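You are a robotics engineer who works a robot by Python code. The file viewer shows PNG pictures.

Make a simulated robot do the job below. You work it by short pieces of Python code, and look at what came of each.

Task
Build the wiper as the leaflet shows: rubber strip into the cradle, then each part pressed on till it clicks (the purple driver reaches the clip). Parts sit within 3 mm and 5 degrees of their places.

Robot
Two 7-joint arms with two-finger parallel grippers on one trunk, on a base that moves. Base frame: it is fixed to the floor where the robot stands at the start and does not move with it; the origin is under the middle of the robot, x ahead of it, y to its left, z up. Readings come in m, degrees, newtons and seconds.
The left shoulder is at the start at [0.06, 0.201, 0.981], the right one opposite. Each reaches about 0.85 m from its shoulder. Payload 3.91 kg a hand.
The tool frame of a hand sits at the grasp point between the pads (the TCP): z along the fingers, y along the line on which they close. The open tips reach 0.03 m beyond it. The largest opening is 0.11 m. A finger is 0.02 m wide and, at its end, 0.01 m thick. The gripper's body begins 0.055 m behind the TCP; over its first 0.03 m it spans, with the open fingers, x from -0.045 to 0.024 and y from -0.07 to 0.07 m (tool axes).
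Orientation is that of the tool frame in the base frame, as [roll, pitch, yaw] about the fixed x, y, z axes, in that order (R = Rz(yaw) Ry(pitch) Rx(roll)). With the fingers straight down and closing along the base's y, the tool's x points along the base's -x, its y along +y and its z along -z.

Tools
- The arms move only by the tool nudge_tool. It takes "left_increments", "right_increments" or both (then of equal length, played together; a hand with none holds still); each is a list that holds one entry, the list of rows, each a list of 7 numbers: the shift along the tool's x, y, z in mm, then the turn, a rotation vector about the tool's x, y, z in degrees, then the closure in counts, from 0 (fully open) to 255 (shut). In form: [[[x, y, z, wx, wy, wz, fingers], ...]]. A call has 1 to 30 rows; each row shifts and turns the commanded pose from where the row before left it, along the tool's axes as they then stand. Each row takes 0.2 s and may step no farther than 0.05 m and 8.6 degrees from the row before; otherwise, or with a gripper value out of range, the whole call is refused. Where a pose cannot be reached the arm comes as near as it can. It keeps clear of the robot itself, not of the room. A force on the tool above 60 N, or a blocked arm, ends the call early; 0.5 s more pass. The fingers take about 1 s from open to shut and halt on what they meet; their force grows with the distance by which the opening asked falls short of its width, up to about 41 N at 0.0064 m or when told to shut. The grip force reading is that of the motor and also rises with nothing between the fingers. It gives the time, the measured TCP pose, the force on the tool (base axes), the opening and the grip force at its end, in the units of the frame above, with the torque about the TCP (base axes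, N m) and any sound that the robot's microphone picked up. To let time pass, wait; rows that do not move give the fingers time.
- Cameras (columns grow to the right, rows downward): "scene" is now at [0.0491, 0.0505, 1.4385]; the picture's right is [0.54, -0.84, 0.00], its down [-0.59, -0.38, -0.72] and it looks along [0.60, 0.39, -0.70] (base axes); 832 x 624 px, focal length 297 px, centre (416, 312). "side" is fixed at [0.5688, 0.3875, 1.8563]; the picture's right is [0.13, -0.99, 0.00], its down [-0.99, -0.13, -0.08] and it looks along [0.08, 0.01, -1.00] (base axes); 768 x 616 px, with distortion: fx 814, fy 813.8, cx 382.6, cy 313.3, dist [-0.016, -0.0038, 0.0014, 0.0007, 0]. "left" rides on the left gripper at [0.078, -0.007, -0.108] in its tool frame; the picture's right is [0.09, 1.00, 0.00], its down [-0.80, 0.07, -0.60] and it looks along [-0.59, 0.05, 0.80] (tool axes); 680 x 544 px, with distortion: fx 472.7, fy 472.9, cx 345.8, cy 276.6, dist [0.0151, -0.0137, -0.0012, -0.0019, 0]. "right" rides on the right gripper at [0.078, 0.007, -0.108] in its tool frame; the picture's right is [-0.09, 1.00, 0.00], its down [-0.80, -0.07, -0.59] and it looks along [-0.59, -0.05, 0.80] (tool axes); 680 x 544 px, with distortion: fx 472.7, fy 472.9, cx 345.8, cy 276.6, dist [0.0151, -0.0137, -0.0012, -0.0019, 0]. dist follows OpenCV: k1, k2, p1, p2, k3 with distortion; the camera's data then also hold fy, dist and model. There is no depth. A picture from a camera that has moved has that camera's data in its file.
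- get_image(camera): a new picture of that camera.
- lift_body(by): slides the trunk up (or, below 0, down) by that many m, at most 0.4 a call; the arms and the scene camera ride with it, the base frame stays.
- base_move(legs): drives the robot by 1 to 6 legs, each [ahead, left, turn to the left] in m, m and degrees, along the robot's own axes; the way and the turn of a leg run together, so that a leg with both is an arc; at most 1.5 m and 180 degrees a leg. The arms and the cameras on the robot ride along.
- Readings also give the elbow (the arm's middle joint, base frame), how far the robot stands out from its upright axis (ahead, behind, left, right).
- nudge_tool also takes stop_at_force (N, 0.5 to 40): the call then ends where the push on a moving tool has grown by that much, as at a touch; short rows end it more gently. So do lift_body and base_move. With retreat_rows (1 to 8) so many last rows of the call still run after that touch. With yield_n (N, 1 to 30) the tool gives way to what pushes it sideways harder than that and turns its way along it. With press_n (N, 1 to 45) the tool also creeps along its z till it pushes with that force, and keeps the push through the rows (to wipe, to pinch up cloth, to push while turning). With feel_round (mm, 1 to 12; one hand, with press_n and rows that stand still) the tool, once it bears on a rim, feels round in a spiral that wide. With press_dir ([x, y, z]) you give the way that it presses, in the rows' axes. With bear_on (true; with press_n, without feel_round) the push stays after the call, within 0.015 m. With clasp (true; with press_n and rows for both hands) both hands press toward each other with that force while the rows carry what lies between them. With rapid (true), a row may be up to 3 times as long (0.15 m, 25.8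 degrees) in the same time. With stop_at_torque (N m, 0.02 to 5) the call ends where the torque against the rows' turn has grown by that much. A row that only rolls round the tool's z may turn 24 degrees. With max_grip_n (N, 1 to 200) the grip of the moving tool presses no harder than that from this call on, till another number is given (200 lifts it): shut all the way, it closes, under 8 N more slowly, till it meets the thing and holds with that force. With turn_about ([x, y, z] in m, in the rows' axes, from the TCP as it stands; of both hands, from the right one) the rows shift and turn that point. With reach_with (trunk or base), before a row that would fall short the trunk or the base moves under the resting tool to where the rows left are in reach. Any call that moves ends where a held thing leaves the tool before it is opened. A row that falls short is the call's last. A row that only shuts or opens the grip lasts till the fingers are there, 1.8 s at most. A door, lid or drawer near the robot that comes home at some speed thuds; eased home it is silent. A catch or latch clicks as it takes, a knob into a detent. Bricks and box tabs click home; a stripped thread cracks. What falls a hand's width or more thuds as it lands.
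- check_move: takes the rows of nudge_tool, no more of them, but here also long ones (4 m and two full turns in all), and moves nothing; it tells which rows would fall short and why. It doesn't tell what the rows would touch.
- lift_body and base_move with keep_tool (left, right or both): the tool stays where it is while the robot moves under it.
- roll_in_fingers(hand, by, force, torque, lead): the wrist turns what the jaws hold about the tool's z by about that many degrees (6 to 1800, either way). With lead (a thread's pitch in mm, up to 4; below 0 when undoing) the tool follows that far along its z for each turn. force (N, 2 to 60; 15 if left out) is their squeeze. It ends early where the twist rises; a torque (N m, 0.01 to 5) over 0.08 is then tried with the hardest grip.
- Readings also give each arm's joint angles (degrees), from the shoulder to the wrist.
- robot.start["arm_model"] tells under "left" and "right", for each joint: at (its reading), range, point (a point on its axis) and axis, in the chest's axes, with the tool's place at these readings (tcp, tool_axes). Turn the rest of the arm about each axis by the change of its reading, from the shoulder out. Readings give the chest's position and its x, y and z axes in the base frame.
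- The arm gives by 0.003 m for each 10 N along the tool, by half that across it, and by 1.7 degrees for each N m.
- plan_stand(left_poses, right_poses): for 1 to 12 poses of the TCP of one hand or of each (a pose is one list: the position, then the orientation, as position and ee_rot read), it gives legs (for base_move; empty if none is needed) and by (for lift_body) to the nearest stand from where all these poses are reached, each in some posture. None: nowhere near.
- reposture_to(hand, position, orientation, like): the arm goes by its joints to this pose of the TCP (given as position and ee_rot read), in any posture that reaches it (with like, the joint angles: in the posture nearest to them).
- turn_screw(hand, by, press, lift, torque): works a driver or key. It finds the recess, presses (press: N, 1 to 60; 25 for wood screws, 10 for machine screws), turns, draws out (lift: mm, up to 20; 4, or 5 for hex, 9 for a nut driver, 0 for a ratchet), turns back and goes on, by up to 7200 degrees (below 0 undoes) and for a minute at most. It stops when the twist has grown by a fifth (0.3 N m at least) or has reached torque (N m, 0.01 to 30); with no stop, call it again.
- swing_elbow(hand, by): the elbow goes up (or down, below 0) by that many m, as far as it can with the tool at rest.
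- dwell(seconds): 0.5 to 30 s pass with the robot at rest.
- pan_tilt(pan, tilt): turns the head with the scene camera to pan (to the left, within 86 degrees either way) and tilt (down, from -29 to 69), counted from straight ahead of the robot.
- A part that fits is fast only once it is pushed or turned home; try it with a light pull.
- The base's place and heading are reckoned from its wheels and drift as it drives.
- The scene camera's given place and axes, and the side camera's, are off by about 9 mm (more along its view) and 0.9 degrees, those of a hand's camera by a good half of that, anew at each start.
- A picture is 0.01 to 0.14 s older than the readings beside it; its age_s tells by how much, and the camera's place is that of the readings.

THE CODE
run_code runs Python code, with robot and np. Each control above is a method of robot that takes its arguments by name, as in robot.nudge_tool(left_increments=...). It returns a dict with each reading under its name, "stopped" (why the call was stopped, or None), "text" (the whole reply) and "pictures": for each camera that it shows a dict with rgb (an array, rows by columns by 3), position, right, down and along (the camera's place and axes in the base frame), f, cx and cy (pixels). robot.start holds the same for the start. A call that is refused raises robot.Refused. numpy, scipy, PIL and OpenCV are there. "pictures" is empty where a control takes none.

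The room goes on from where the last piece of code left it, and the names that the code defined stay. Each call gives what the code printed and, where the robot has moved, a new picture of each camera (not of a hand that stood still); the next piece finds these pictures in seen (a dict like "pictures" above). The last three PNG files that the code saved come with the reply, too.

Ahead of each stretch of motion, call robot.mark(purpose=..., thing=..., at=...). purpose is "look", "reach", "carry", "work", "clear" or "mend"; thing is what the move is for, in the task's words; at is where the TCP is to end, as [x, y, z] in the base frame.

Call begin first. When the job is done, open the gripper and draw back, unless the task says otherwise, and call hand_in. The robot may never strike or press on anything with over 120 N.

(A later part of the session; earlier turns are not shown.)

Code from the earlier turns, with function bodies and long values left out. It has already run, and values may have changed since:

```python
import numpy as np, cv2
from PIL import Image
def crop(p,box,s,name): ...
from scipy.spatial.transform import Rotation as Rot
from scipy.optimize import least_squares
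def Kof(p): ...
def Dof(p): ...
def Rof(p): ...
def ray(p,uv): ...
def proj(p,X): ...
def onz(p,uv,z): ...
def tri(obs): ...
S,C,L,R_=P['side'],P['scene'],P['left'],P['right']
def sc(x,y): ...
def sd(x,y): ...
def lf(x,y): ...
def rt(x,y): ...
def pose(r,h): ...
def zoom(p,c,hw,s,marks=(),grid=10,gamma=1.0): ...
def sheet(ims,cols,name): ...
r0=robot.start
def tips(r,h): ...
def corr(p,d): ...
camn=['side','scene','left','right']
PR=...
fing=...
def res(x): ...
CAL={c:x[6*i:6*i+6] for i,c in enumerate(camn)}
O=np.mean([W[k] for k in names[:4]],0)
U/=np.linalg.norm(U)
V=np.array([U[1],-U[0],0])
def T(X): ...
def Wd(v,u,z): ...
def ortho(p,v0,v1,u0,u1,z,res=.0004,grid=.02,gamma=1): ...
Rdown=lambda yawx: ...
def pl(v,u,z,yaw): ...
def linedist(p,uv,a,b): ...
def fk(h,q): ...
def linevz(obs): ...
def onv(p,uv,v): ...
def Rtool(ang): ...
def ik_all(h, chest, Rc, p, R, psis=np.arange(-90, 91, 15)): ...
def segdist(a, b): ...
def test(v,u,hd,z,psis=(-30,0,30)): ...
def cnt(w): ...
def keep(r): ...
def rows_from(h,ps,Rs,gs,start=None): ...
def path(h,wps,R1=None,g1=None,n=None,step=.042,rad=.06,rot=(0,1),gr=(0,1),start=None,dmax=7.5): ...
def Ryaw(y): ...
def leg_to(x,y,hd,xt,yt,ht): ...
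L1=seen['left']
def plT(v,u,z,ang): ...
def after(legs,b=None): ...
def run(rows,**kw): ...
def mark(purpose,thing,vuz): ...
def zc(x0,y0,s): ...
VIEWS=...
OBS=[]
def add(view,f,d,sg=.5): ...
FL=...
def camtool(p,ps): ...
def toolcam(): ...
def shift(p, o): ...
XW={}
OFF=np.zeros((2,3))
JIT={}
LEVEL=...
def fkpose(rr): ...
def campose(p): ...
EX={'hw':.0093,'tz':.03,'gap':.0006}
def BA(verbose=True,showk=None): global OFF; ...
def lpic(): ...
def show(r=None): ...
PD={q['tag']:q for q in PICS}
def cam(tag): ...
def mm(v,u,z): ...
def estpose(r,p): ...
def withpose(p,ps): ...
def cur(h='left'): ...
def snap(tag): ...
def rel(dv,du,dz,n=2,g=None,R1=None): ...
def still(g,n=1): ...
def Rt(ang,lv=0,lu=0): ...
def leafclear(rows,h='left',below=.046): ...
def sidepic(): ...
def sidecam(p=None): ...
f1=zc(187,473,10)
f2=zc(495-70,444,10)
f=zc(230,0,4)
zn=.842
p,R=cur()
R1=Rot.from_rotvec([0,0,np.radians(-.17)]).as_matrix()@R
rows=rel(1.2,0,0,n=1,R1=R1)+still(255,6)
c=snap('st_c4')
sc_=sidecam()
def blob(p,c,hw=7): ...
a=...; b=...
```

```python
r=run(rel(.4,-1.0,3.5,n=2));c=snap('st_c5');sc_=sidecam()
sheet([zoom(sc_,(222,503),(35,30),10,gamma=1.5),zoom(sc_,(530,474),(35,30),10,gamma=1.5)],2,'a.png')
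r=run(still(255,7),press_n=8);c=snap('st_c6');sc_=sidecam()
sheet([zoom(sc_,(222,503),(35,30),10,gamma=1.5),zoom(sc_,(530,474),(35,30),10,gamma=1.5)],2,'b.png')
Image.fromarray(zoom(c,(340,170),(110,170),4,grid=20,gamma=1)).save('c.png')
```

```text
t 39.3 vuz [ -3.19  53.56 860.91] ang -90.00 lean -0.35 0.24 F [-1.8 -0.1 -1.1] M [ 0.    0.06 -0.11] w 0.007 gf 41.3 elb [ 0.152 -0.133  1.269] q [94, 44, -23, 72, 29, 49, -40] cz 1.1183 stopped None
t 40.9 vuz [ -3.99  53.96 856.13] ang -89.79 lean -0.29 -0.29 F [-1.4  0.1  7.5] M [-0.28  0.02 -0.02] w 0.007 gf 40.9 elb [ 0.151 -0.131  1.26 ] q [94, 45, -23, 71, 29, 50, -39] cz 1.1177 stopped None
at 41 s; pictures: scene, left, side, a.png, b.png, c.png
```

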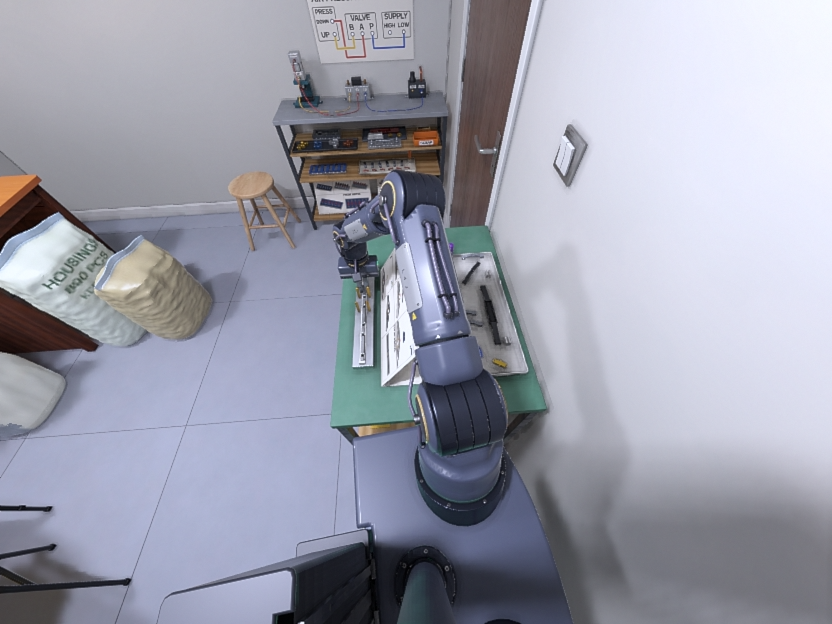

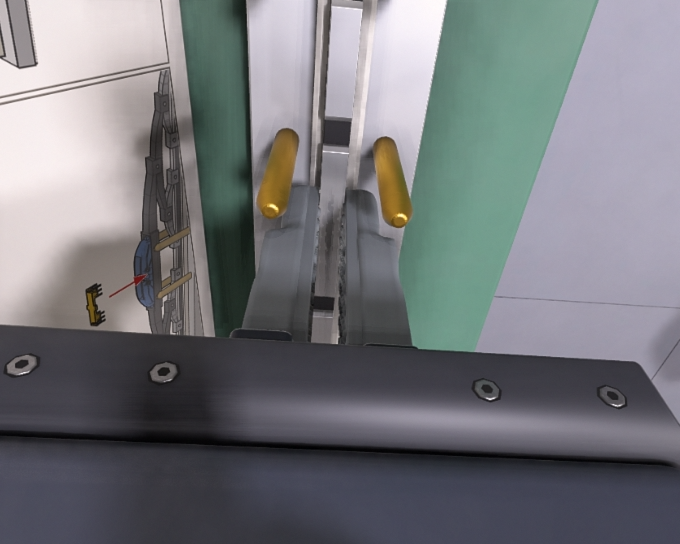

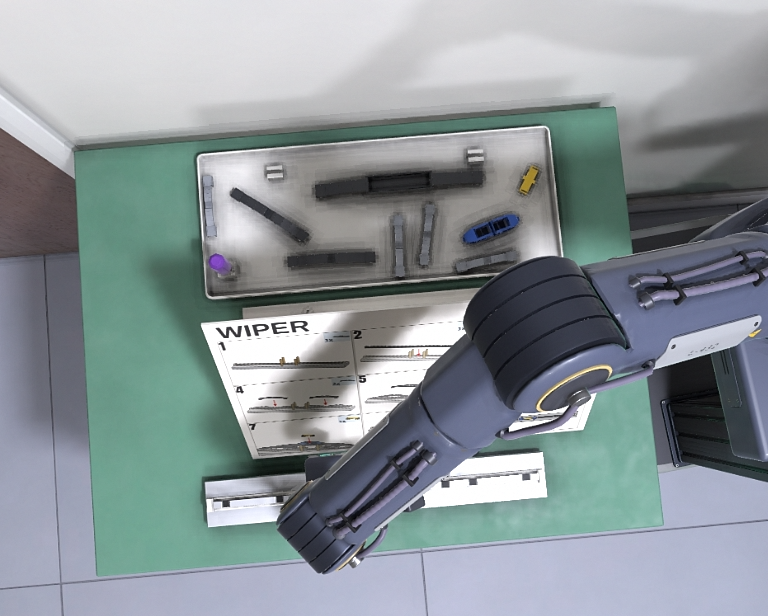

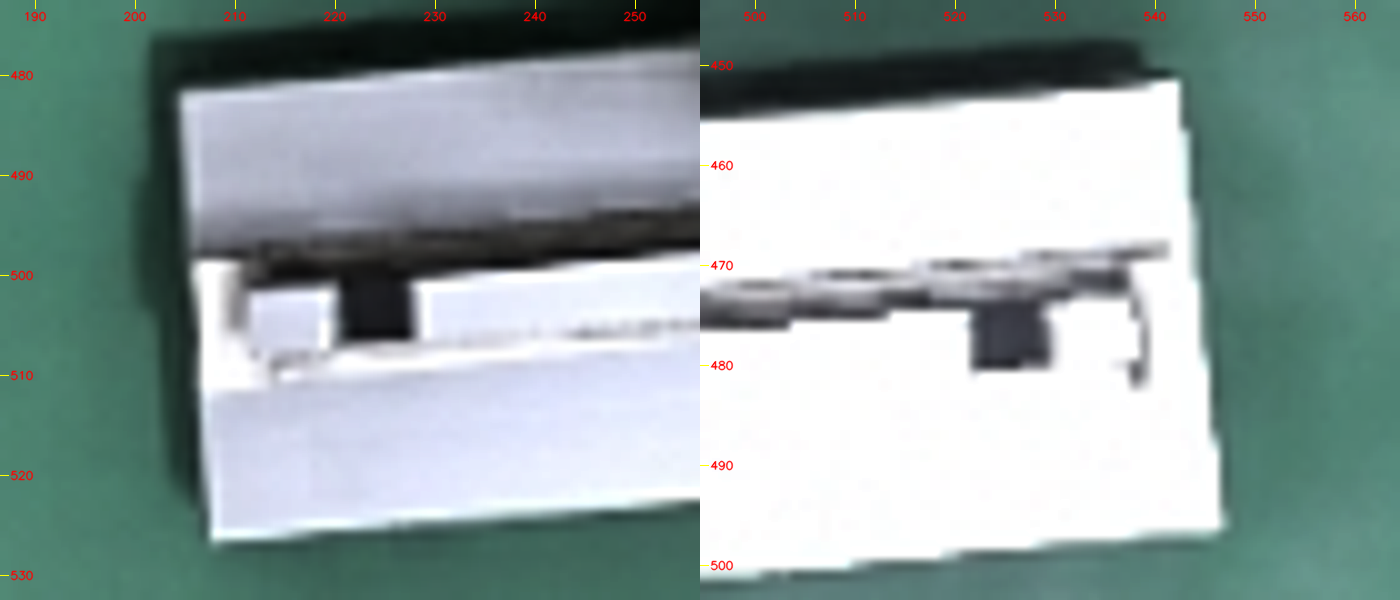

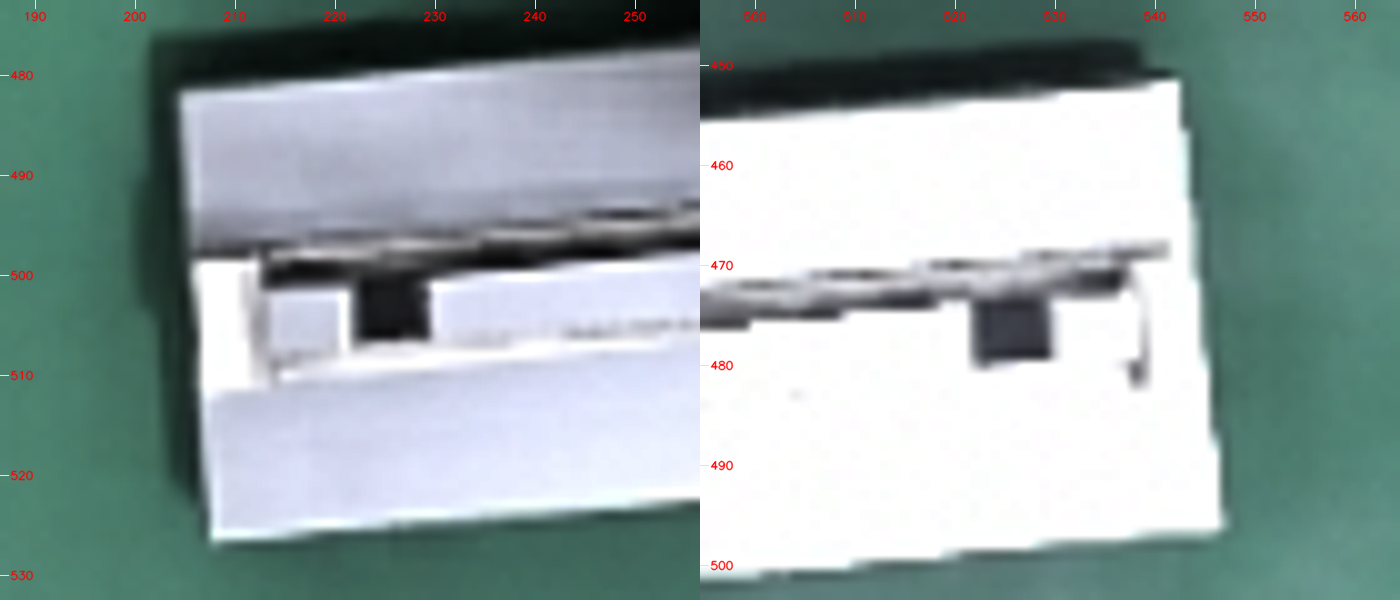

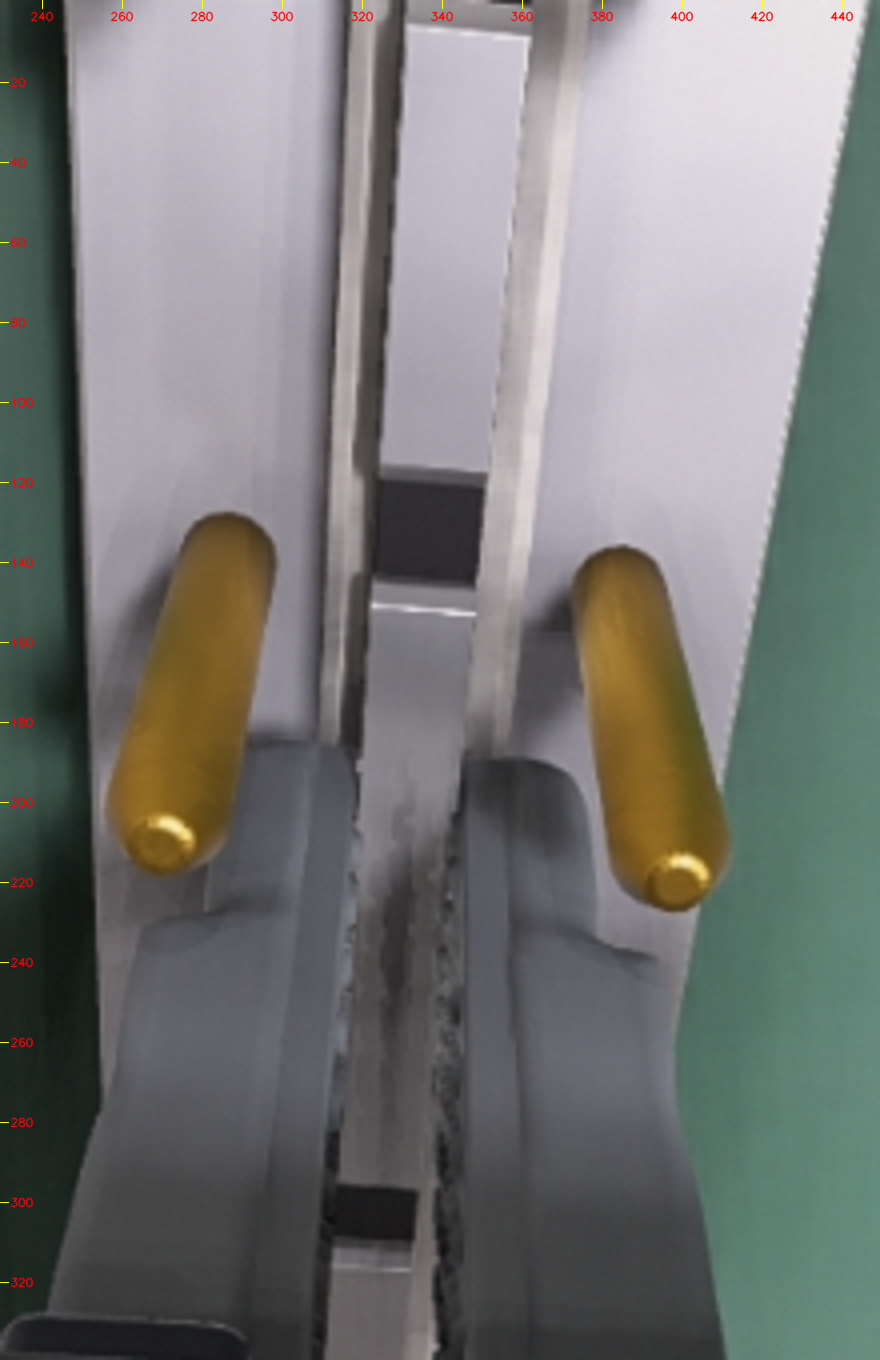

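```python
a=T(onz(sc_,f1(391,309),.8304))*1000;b=T(onz(sc_,f2(1013,330),.834))*1000;print('notches',a,b,(a+b)/2,np.linalg.norm(a-b))
p,R=cur();R1=Rot.from_rotvec([0,0,np.radians(.15)]).as_matrix()@R
r=run(rel(-.7,0,0,n=1,R1=R1)+still(255,6),press_n=18);c=snap('st_c7');sc_=sidecam()
sheet([zoom(sc_,(222,503),(35,30),10,gamma=1.5),zoom(sc_,(530,474),(35,30),10,gamma=1.5)],2,'b.png')
Image.fromarray(zoom(c,(340,170),(110,170),4,grid=20,gamma=1)).save('c.png')
```

```text
notches [ -3.6779 187.4206 830.4   ] [  -1.1501 -182.0224  834.    ] [ -2.414    2.6991 832.2   ] 369.46913321091967
t 42.5 vuz [ -3.66  53.22 856.34] ang -89.81 lean -0.13 -0.10 F [ 1.1 -1.9 18.2] M [-0.31 -0.09  0.03] w 0.007 gf 41.4 elb [ 0.148 -0.127  1.262] q [94, 45, -22, 71, 29, 50, -40] cz 1.1168 stopped None
at 43 s; pictures: scene, side, b.png, c.png
```

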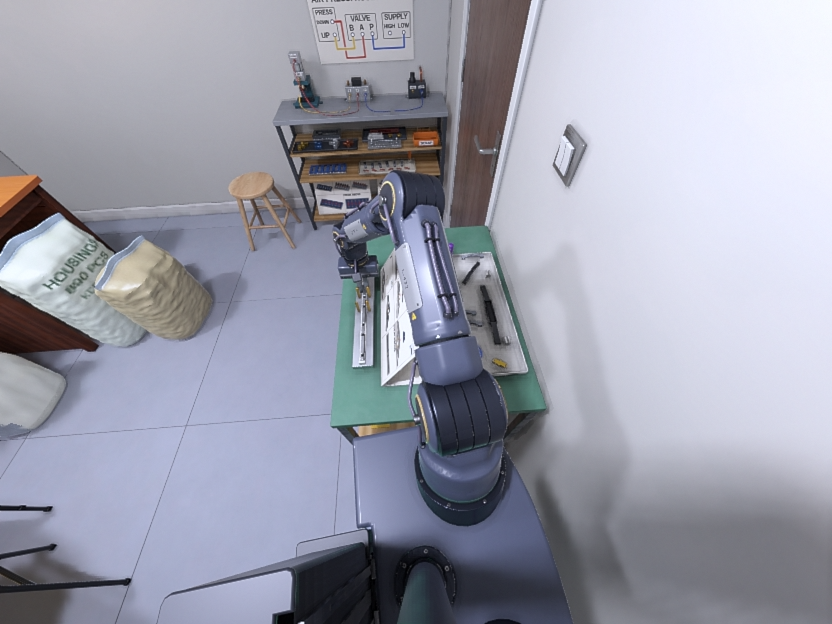

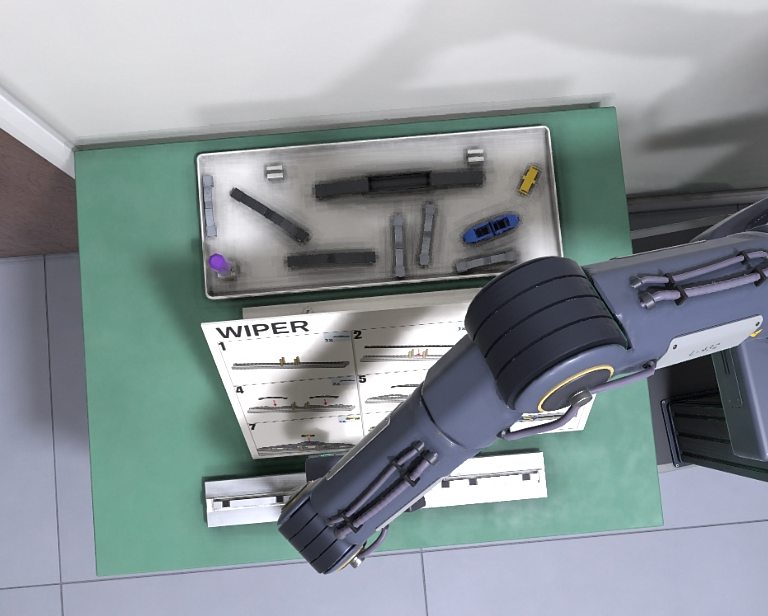

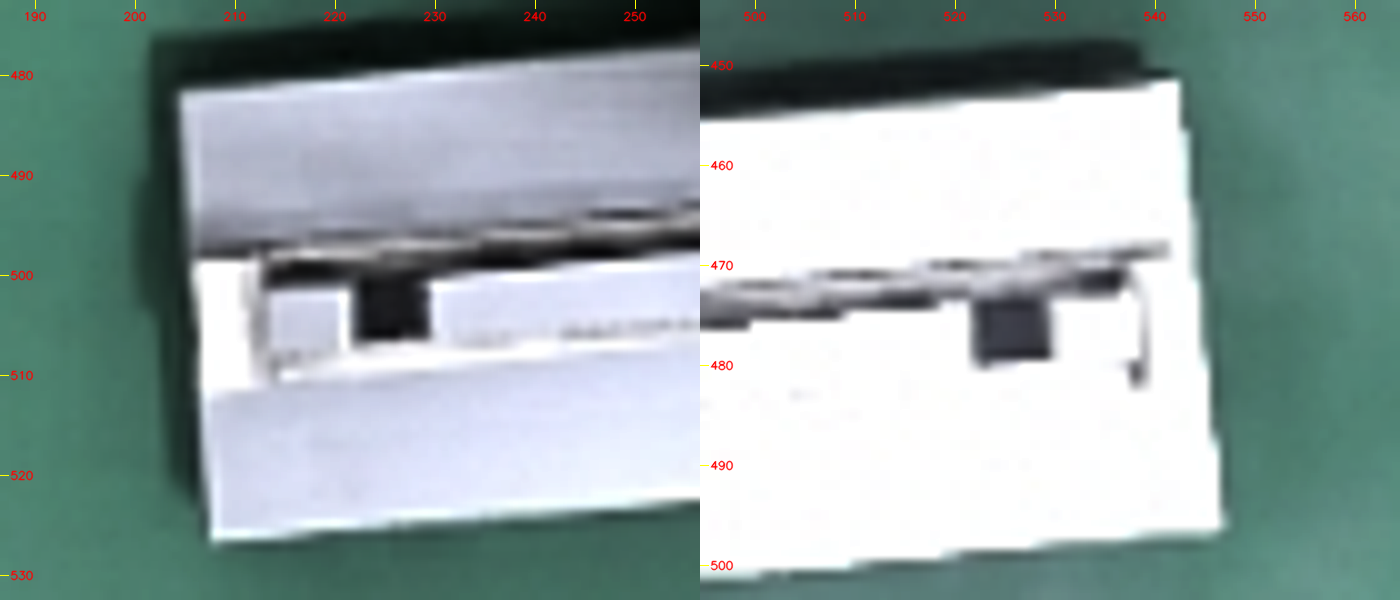

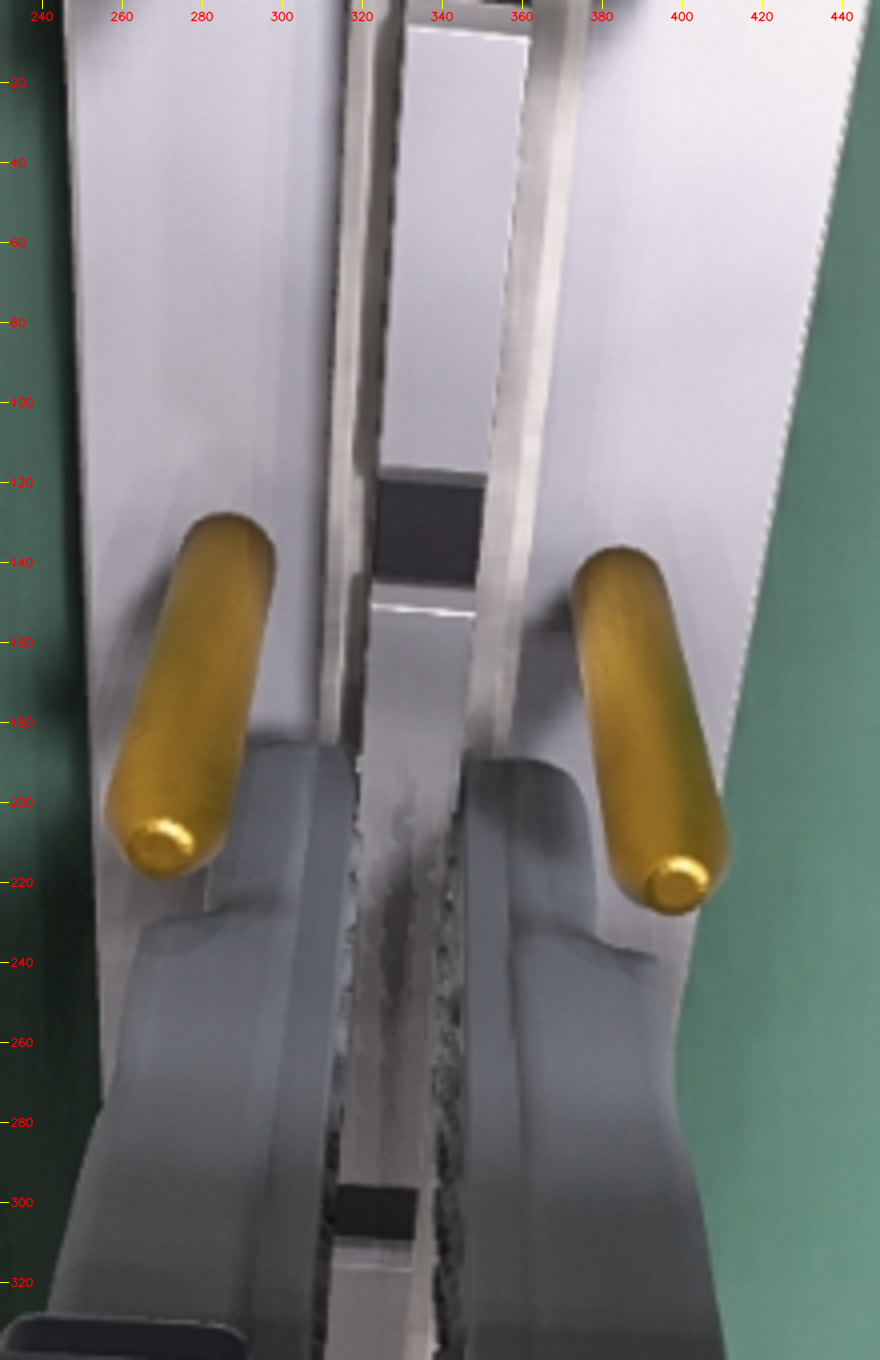

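```python
mark('clear','rubber strip',(-.003,.053,.93))
g=cnt(.02)
rows=rel(0,0,5,n=1)+still(g,2)+[[0,0,-15,0,0,0,g],[0,0,-25,0,0,0,g],[0,0,-25,0,0,0,g],[0,0,-12,0,0,0,g]]
r=run(rows);c=snap('st_rel');sc_=sidecam()
sheet([zoom(sc_,(222,503),(35,30),10,gamma=1.5),zoom(sc_,(530,474),(35,30),10,gamma=1.5)],2,'b.png')
Image.fromarray(zoom(c,(340,170),(110,170),4,grid=20,gamma=1)).save('c.png')
```

```text
t 44.8 vuz [ -4.03  53.55 929.63] ang -89.92 lean -0.21 -0.11 F [-0.4  0.2  0.2] M [-0.   -0.01  0.02] w 0.0197 gf 0.0 elb [ 0.16  -0.153  1.303] q [93, 36, -25, 73, 26, 57, -38] cz 1.1172 stopped None
at 45 s; pictures: scene, left, side, b.png, c.png
```

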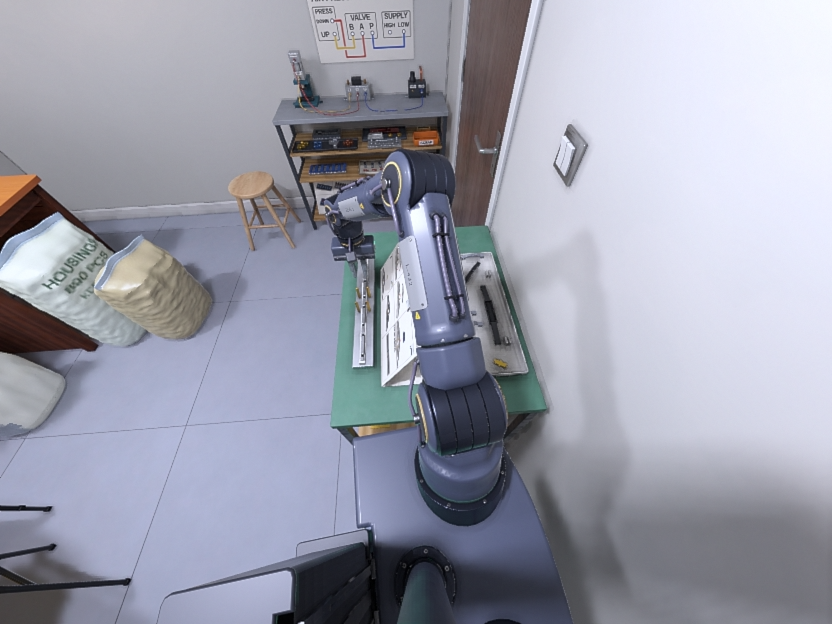

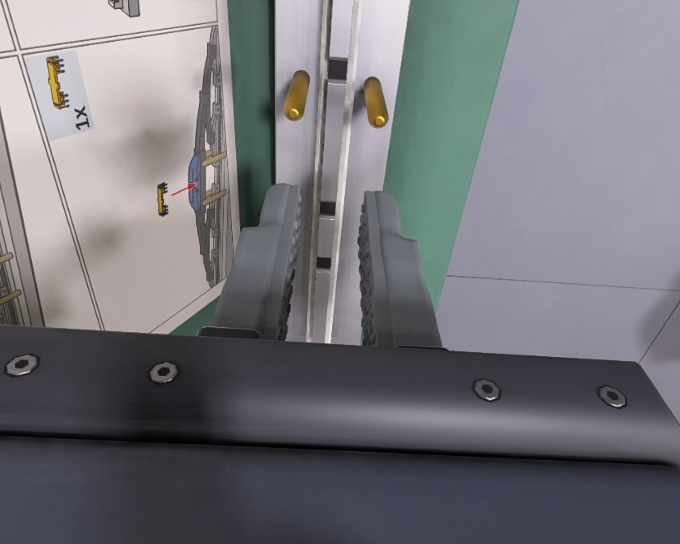

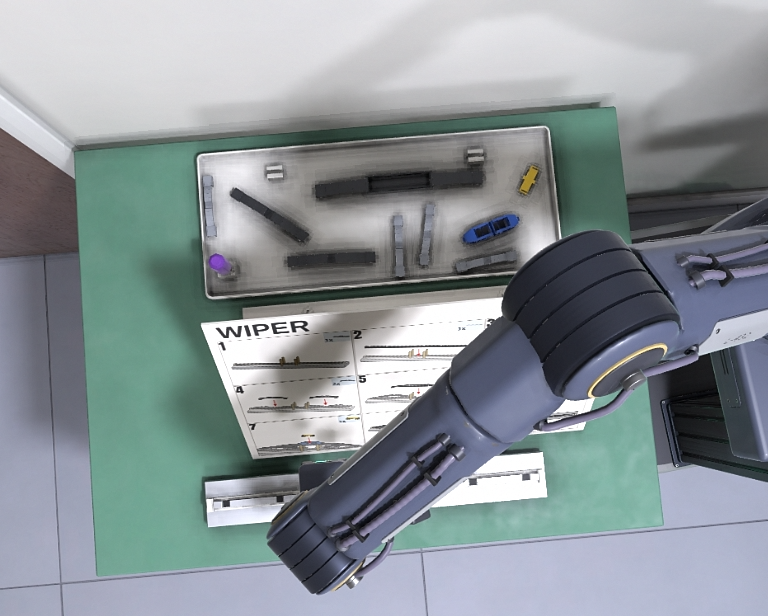

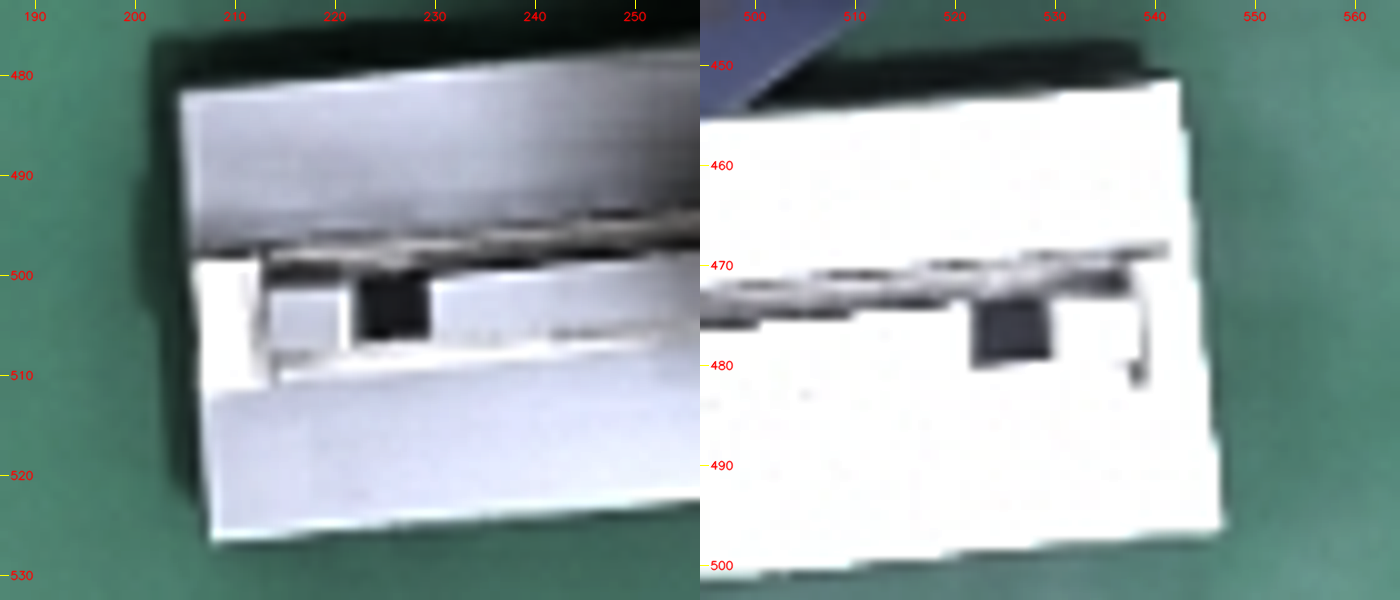

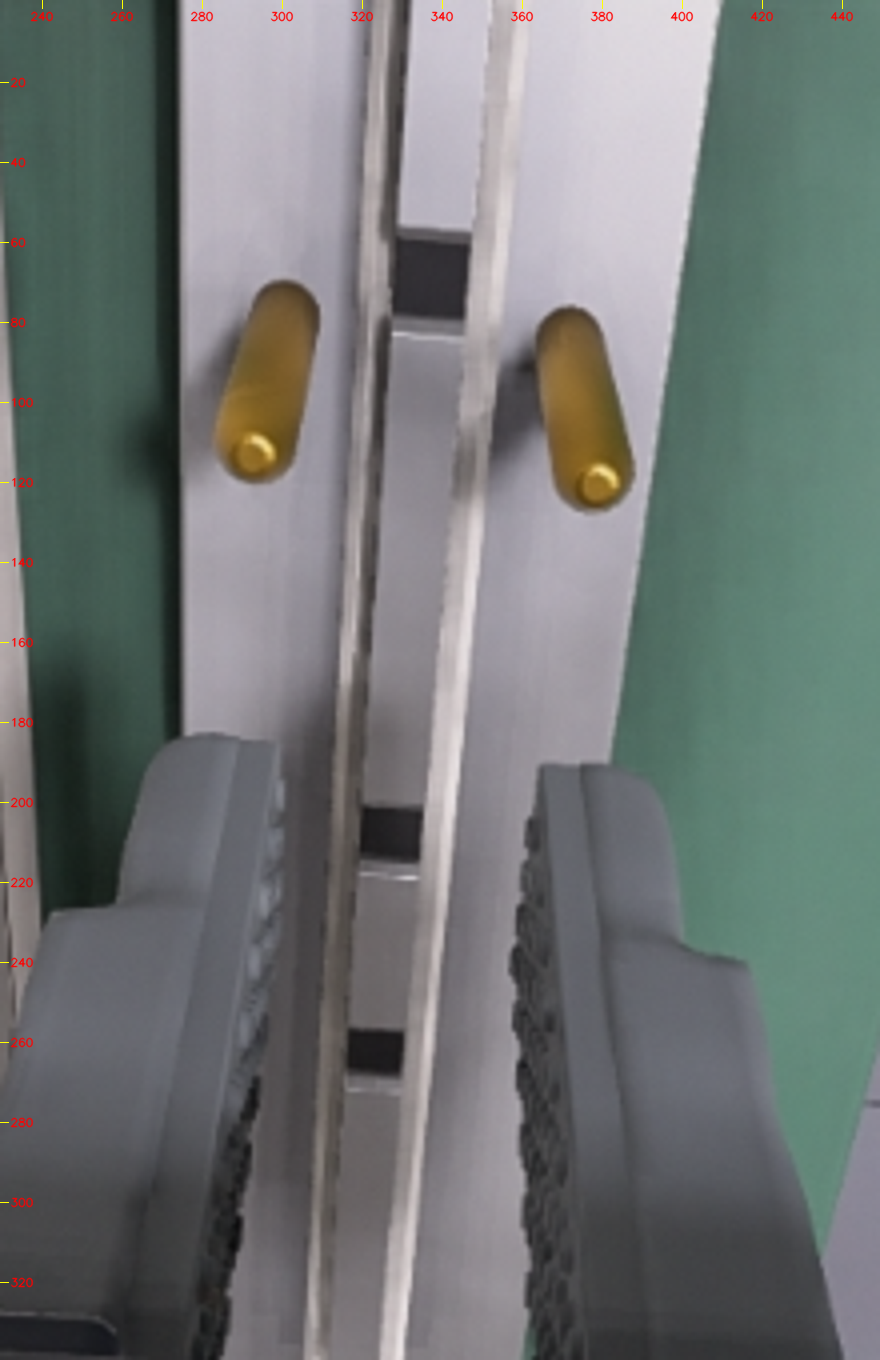

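```python
from scipy.sparse import lil_matrix
def BA(verbose=True,showk=None):
    global OFF
    ks=sorted({o[0] for o in OBS});vs=[v for v in VIEWS if VIEWS[v][0]=='left']
    for k in ks:
        if k not in XW: XW[k]=tri([(corr(VIEWS[v][1],CAL[VIEWS[v][0]]),uv) for kk,v,uv,s in OBS if kk==k])[0]
    byv={v:[(ks.index(k),uv,s) for k,vv,uv,s in OBS if vv==v] for v in VIEWS}
    n0=33+6*len(vs)
    base={v:(np.array(p['position'],float),Rof(p),Kof(p),Dof(p)) for v,(c,p,st) in VIEWS.items()}
    def pj(cm,X):
        o,R,K,D=cm;Xc=(np.atleast_2d(X)-o)@R;x=Xc[:,0]/Xc[:,2];y=Xc[:,1]/Xc[:,2];r2=x*x+y*y;k=1+D[0]*r2+D[1]*r2*r2
        return np.c_[K[0,0]*(x*k+2*D[2]*x*y+D[3]*(r2+2*x*x))+K[0,2],K[1,1]*(y*k+D[2]*(r2+2*y*y)+2*D[3]*x*y)+K[1,2]]
    def rod(w): return cv2.Rodrigues(np.array(w,float))[0]
    def cr(cm,d): return (cm[0]+cm[1]@d[:3],cm[1]@rod(d[3:6]),cm[2],cm[3])
    tc0=toolcam();tc0=(np.array(tc0['position']),Rof(tc0),Kof(tc0),Dof(tc0))
    pl0=estpose(r0,L);pr0=pose(r0,'right');vk={'side':'S','scene':'C','right':'R0'}
    def res(x,det=False):
        cal={c:x[6*i:6*i+6] for i,c in enumerate(camn)};off=x[27:33].reshape(2,3);hw,tz,gap=x[24:27];X=x[n0:].reshape(-1,3);r=[]
        for c in camn: r.append(cal[c]/PR[c])
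        r.append([(hw-.0095)/.001,(tz-.03)/.0005,gap/.001]);r.append((off/.01).ravel())
        r.append((x[33:n0].reshape(-1,6)/[.00045,.00045,.00045,.001,.001,.001]).ravel())
        for c,h,sx,sy,uv,sg in fing:
            if c=='left': continue
            p,R=pr0 if h=='right' else pl0; r.append((pj(cr(base[vk[c]],cal[c]),p+R@[sx*hw,sy*(r0[h+'_width']/2+gap),tz])[0]-uv)/sg)
        e=(pj(cr(tc0,cal['left']),np.array([[sx*hw,sy*(w/2+gap),tz] for sx,sy,w,uv in FL]))-np.array([f[3] for f in FL]))
        if det: print('fingers',np.abs(e).max().round(2))
        r.append((e/.7).ravel())
        for v,ob in byv.items():
            if not ob: continue
            c,p,st=VIEWS[v];cm=cr(base[v],cal[c])
            if v in vs: cm=cr(cm,x[33+6*vs.index(v):39+6*vs.index(v)])
            if st<2:
                Rz=rod([0,0,off[st][2]]);cm=(Rz@(cm[0]-O)+O+off[st][0]*V+off[st][1]*U,Rz@cm[1],cm[2],cm[3])
            e=pj(cm,X[[o[0] for o in ob]])-np.array([o[1] for o in ob])
            if det: print(v,'%.2f'%np.sqrt((e**2).mean()),[(ks[o[0]],ee.round(1).tolist()) for o,ee in zip(ob,e) if np.abs(ee).max()>1.3] or '',end=' | ')
            r.append((e/np.array([o[2] for o in ob])[:,None]).ravel())
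        for g in LEVEL:
            z=X[[ks.index(k) for k in g],2];r.append((z-z.mean())/.0003)
        return np.concatenate(r)
    x0=np.r_[np.concatenate([CAL[c] for c in camn]),EX['hw'],EX['tz'],EX['gap'],OFF.ravel(),np.concatenate([JIT.get(v,np.zeros(6)) for v in vs]),np.concatenate([XW[k] for k in ks])]
    s=least_squares(res,x0,x_scale=.01,loss='soft_l1',f_scale=2,max_nfev=15);x=s.x
    CAL.update({c:x[6*i:6*i+6] for i,c in enumerate(camn)});OFF=x[27:33].reshape(2,3);EX.update(zip(('hw','tz','gap'),x[24:27].tolist()))
    for i,v in enumerate(vs): JIT[v]=x[33+6*i:39+6*i]
    XW.update(dict(zip(ks,x[n0:].reshape(-1,3))))
    sdv=np.sqrt(np.abs(np.diag(np.linalg.inv(s.jac.T@s.jac))))
    if verbose:
        res(x,True);print('\ncost',s.cost,EX,'off',OFF.ravel())
        i=2;print('left',CAL['left'][:3]*1000,np.degrees(CAL['left'][3:]),'sd',sdv[6*i:6*i+3]*1000,np.degrees(sdv[6*i+3:6*i+6]))
        for i,k in enumerate(ks):
            if showk is None or any(k.startswith(a) for a in showk): print(k,(T(XW[k])*1000).round(1),(sdv[n0+3*i:n0+3*i+3]*1000).round(1))
    cs={}
    for v,(c,p,st) in VIEWS.items():
        q=corr(p,CAL[c]);q=corr(q,JIT[v]) if v in vs else q;cs[v]=shift(q,OFF[st]) if st<2 else q
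    return cs
def view(tag): VIEWS[tag]=('left',PD[tag]['p'],2)
view('st_c4');add('st_c4',f,{'pin FL':(153,794),'pin NL':(651,831)})
view('st_c7');add('st_c7',f,{'pin FL':(161,845),'pin NL':(675,884),'c5L':(380,465),'c5R':(487,472),'c6L':(334,1183),'c6R':(418,1188)})
view('st_rel');add('st_rel',f,{'pin FL':(254,453),'pin NL':(598,482),'c5L':(398,227),'c5R':(472,232),'c6L':(362,803),'c6R':(424,807)})
LEVEL.append(['c5L','c5R','c6L','c6R'])
CS=BA()
Image.fromarray(zoom(PD['in2']['p'],(580,85),(100,85),8,grid=10)).save('a.png')
Image.fromarray(zoom(PD['in1']['p'],(445,90),(80,70),9,grid=10)).save('b.png')
Image.fromarray(zoom(L1,(278,305),(45,20),16,grid=10)).save('c.png')
```

```text
fingers 0.54
S 0.49  | C 0.49 [('table NL', [-1.9, 0.6])] | L0 0.20  | R0 0.50  | L1 0.33  | stand 0.38  | in1 0.23  | in2 0.26  | st_hover 0.22  | st_c1 0.07  | st_c2 0.11  | st_c3 0.31  | st_c4 0.19  | st_c7 0.15  | st_rel 0.16  | 
cost 61.63328352473899 {'hw': 0.009553768539097422, 'tz': 0.03036155436540874, 'gap': 0.000886179203471063} off [-0.0027  0.0029  0.0057 -0.0013  0.0003  0.0015]
left [ 4.2622  1.2075 -5.9518] [-0.4913  0.3688  0.2042] sd [0.2713 0.4308 0.7389] [0.0936 0.085  0.0675]
brFR [370.2 -16.3 825. ] [0.4 0.7 1.6]
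brNR [ 370.7 -101.7  818.9] [0.4 0.9 4.3]
breL [389.3  49.4 815.7] [0.4 1.7 2.9]
breR [373.3  48.9 816.2] [0.5 1.6 2.7]
c5L [  0.6  17.  833.7] [0.3 0.5 1.6]
c5R [ -7.   16.8 833.7] [0.3 0.5 1.6]
c6L [  0.6  83.  833.7] [0.4 1.  1.6]
c6R [ -7.1  82.9 833.7] [0.4 1.  1.6]
leaf BL [ 45.3 154.4 807.1] [0.8 0.8 1.8]
leaf BR [  47.6 -264.4  807.2] [0.9 0.8 1.8]
leaf TL [ 196.7  154.5 1065.4] [1.2 1.1 2. ]
leaf TR [ 198.5 -264.1 1065.4] [1.4 1.1 2. ]
n4L [413.2 -52.8 827.2] [0.3 0.5 1.2]
n4R [405.3 -53.1 827.1] [0.3 0.5 1.2]
n5L [413.1 -14.8 827.2] [0.3 0.5 1.2]
n5R [405.2 -15.  827.1] [0.3 0.5 1.2]
n6R [405.3  51.  827.1] [0.4 0.7 1.2]
n7R [405.2  84.8 827.1] [0.4 0.9 1.2]
pin FL [ 12.5  30.6 866.1] [0.2 0.5 1. ]
pin FR [ 13.1 -23.6 866.1] [0.5 0.5 1. ]
pin NL [-19.6  30.5 866.3] [0.3 0.4 1. ]
pin NR [-19.1 -23.8 866.2] [0.5 0.5 1. ]
plate far left [ 23.4 214.6 818. ] [0.7 0.9 1.3]
plate far right [  26.  -207.8  817.9] [0.7 0.7 1.3]
plate near left [-31.6 214.4 818. ] [0.7 0.9 1.3]
plate near right [ -29.2 -208.1  818. ] [0.8 0.8 1.3]
sBn [283.6 -20.2 814.7] [0.6 0.6 1.3]
table NL [-83.  359.6 800. ] [2.1 2.7 4.1]
table NR [ -81.5 -353.4  800. ] [1.4 1.4 4.1]
y2a [340.4 -47.3 814.9] [0.4 0.5 1.1]
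y2b [261.8 -43.5 814.9] [0.5 0.5 1.1]
y3a [351.9 -90.  814.9] [0.3 0.4 1.1]
y3b [274.8 -75.1 814.9] [0.4 0.5 1.1]
at 45 s; pictures: a.png, b.png, c.png
```

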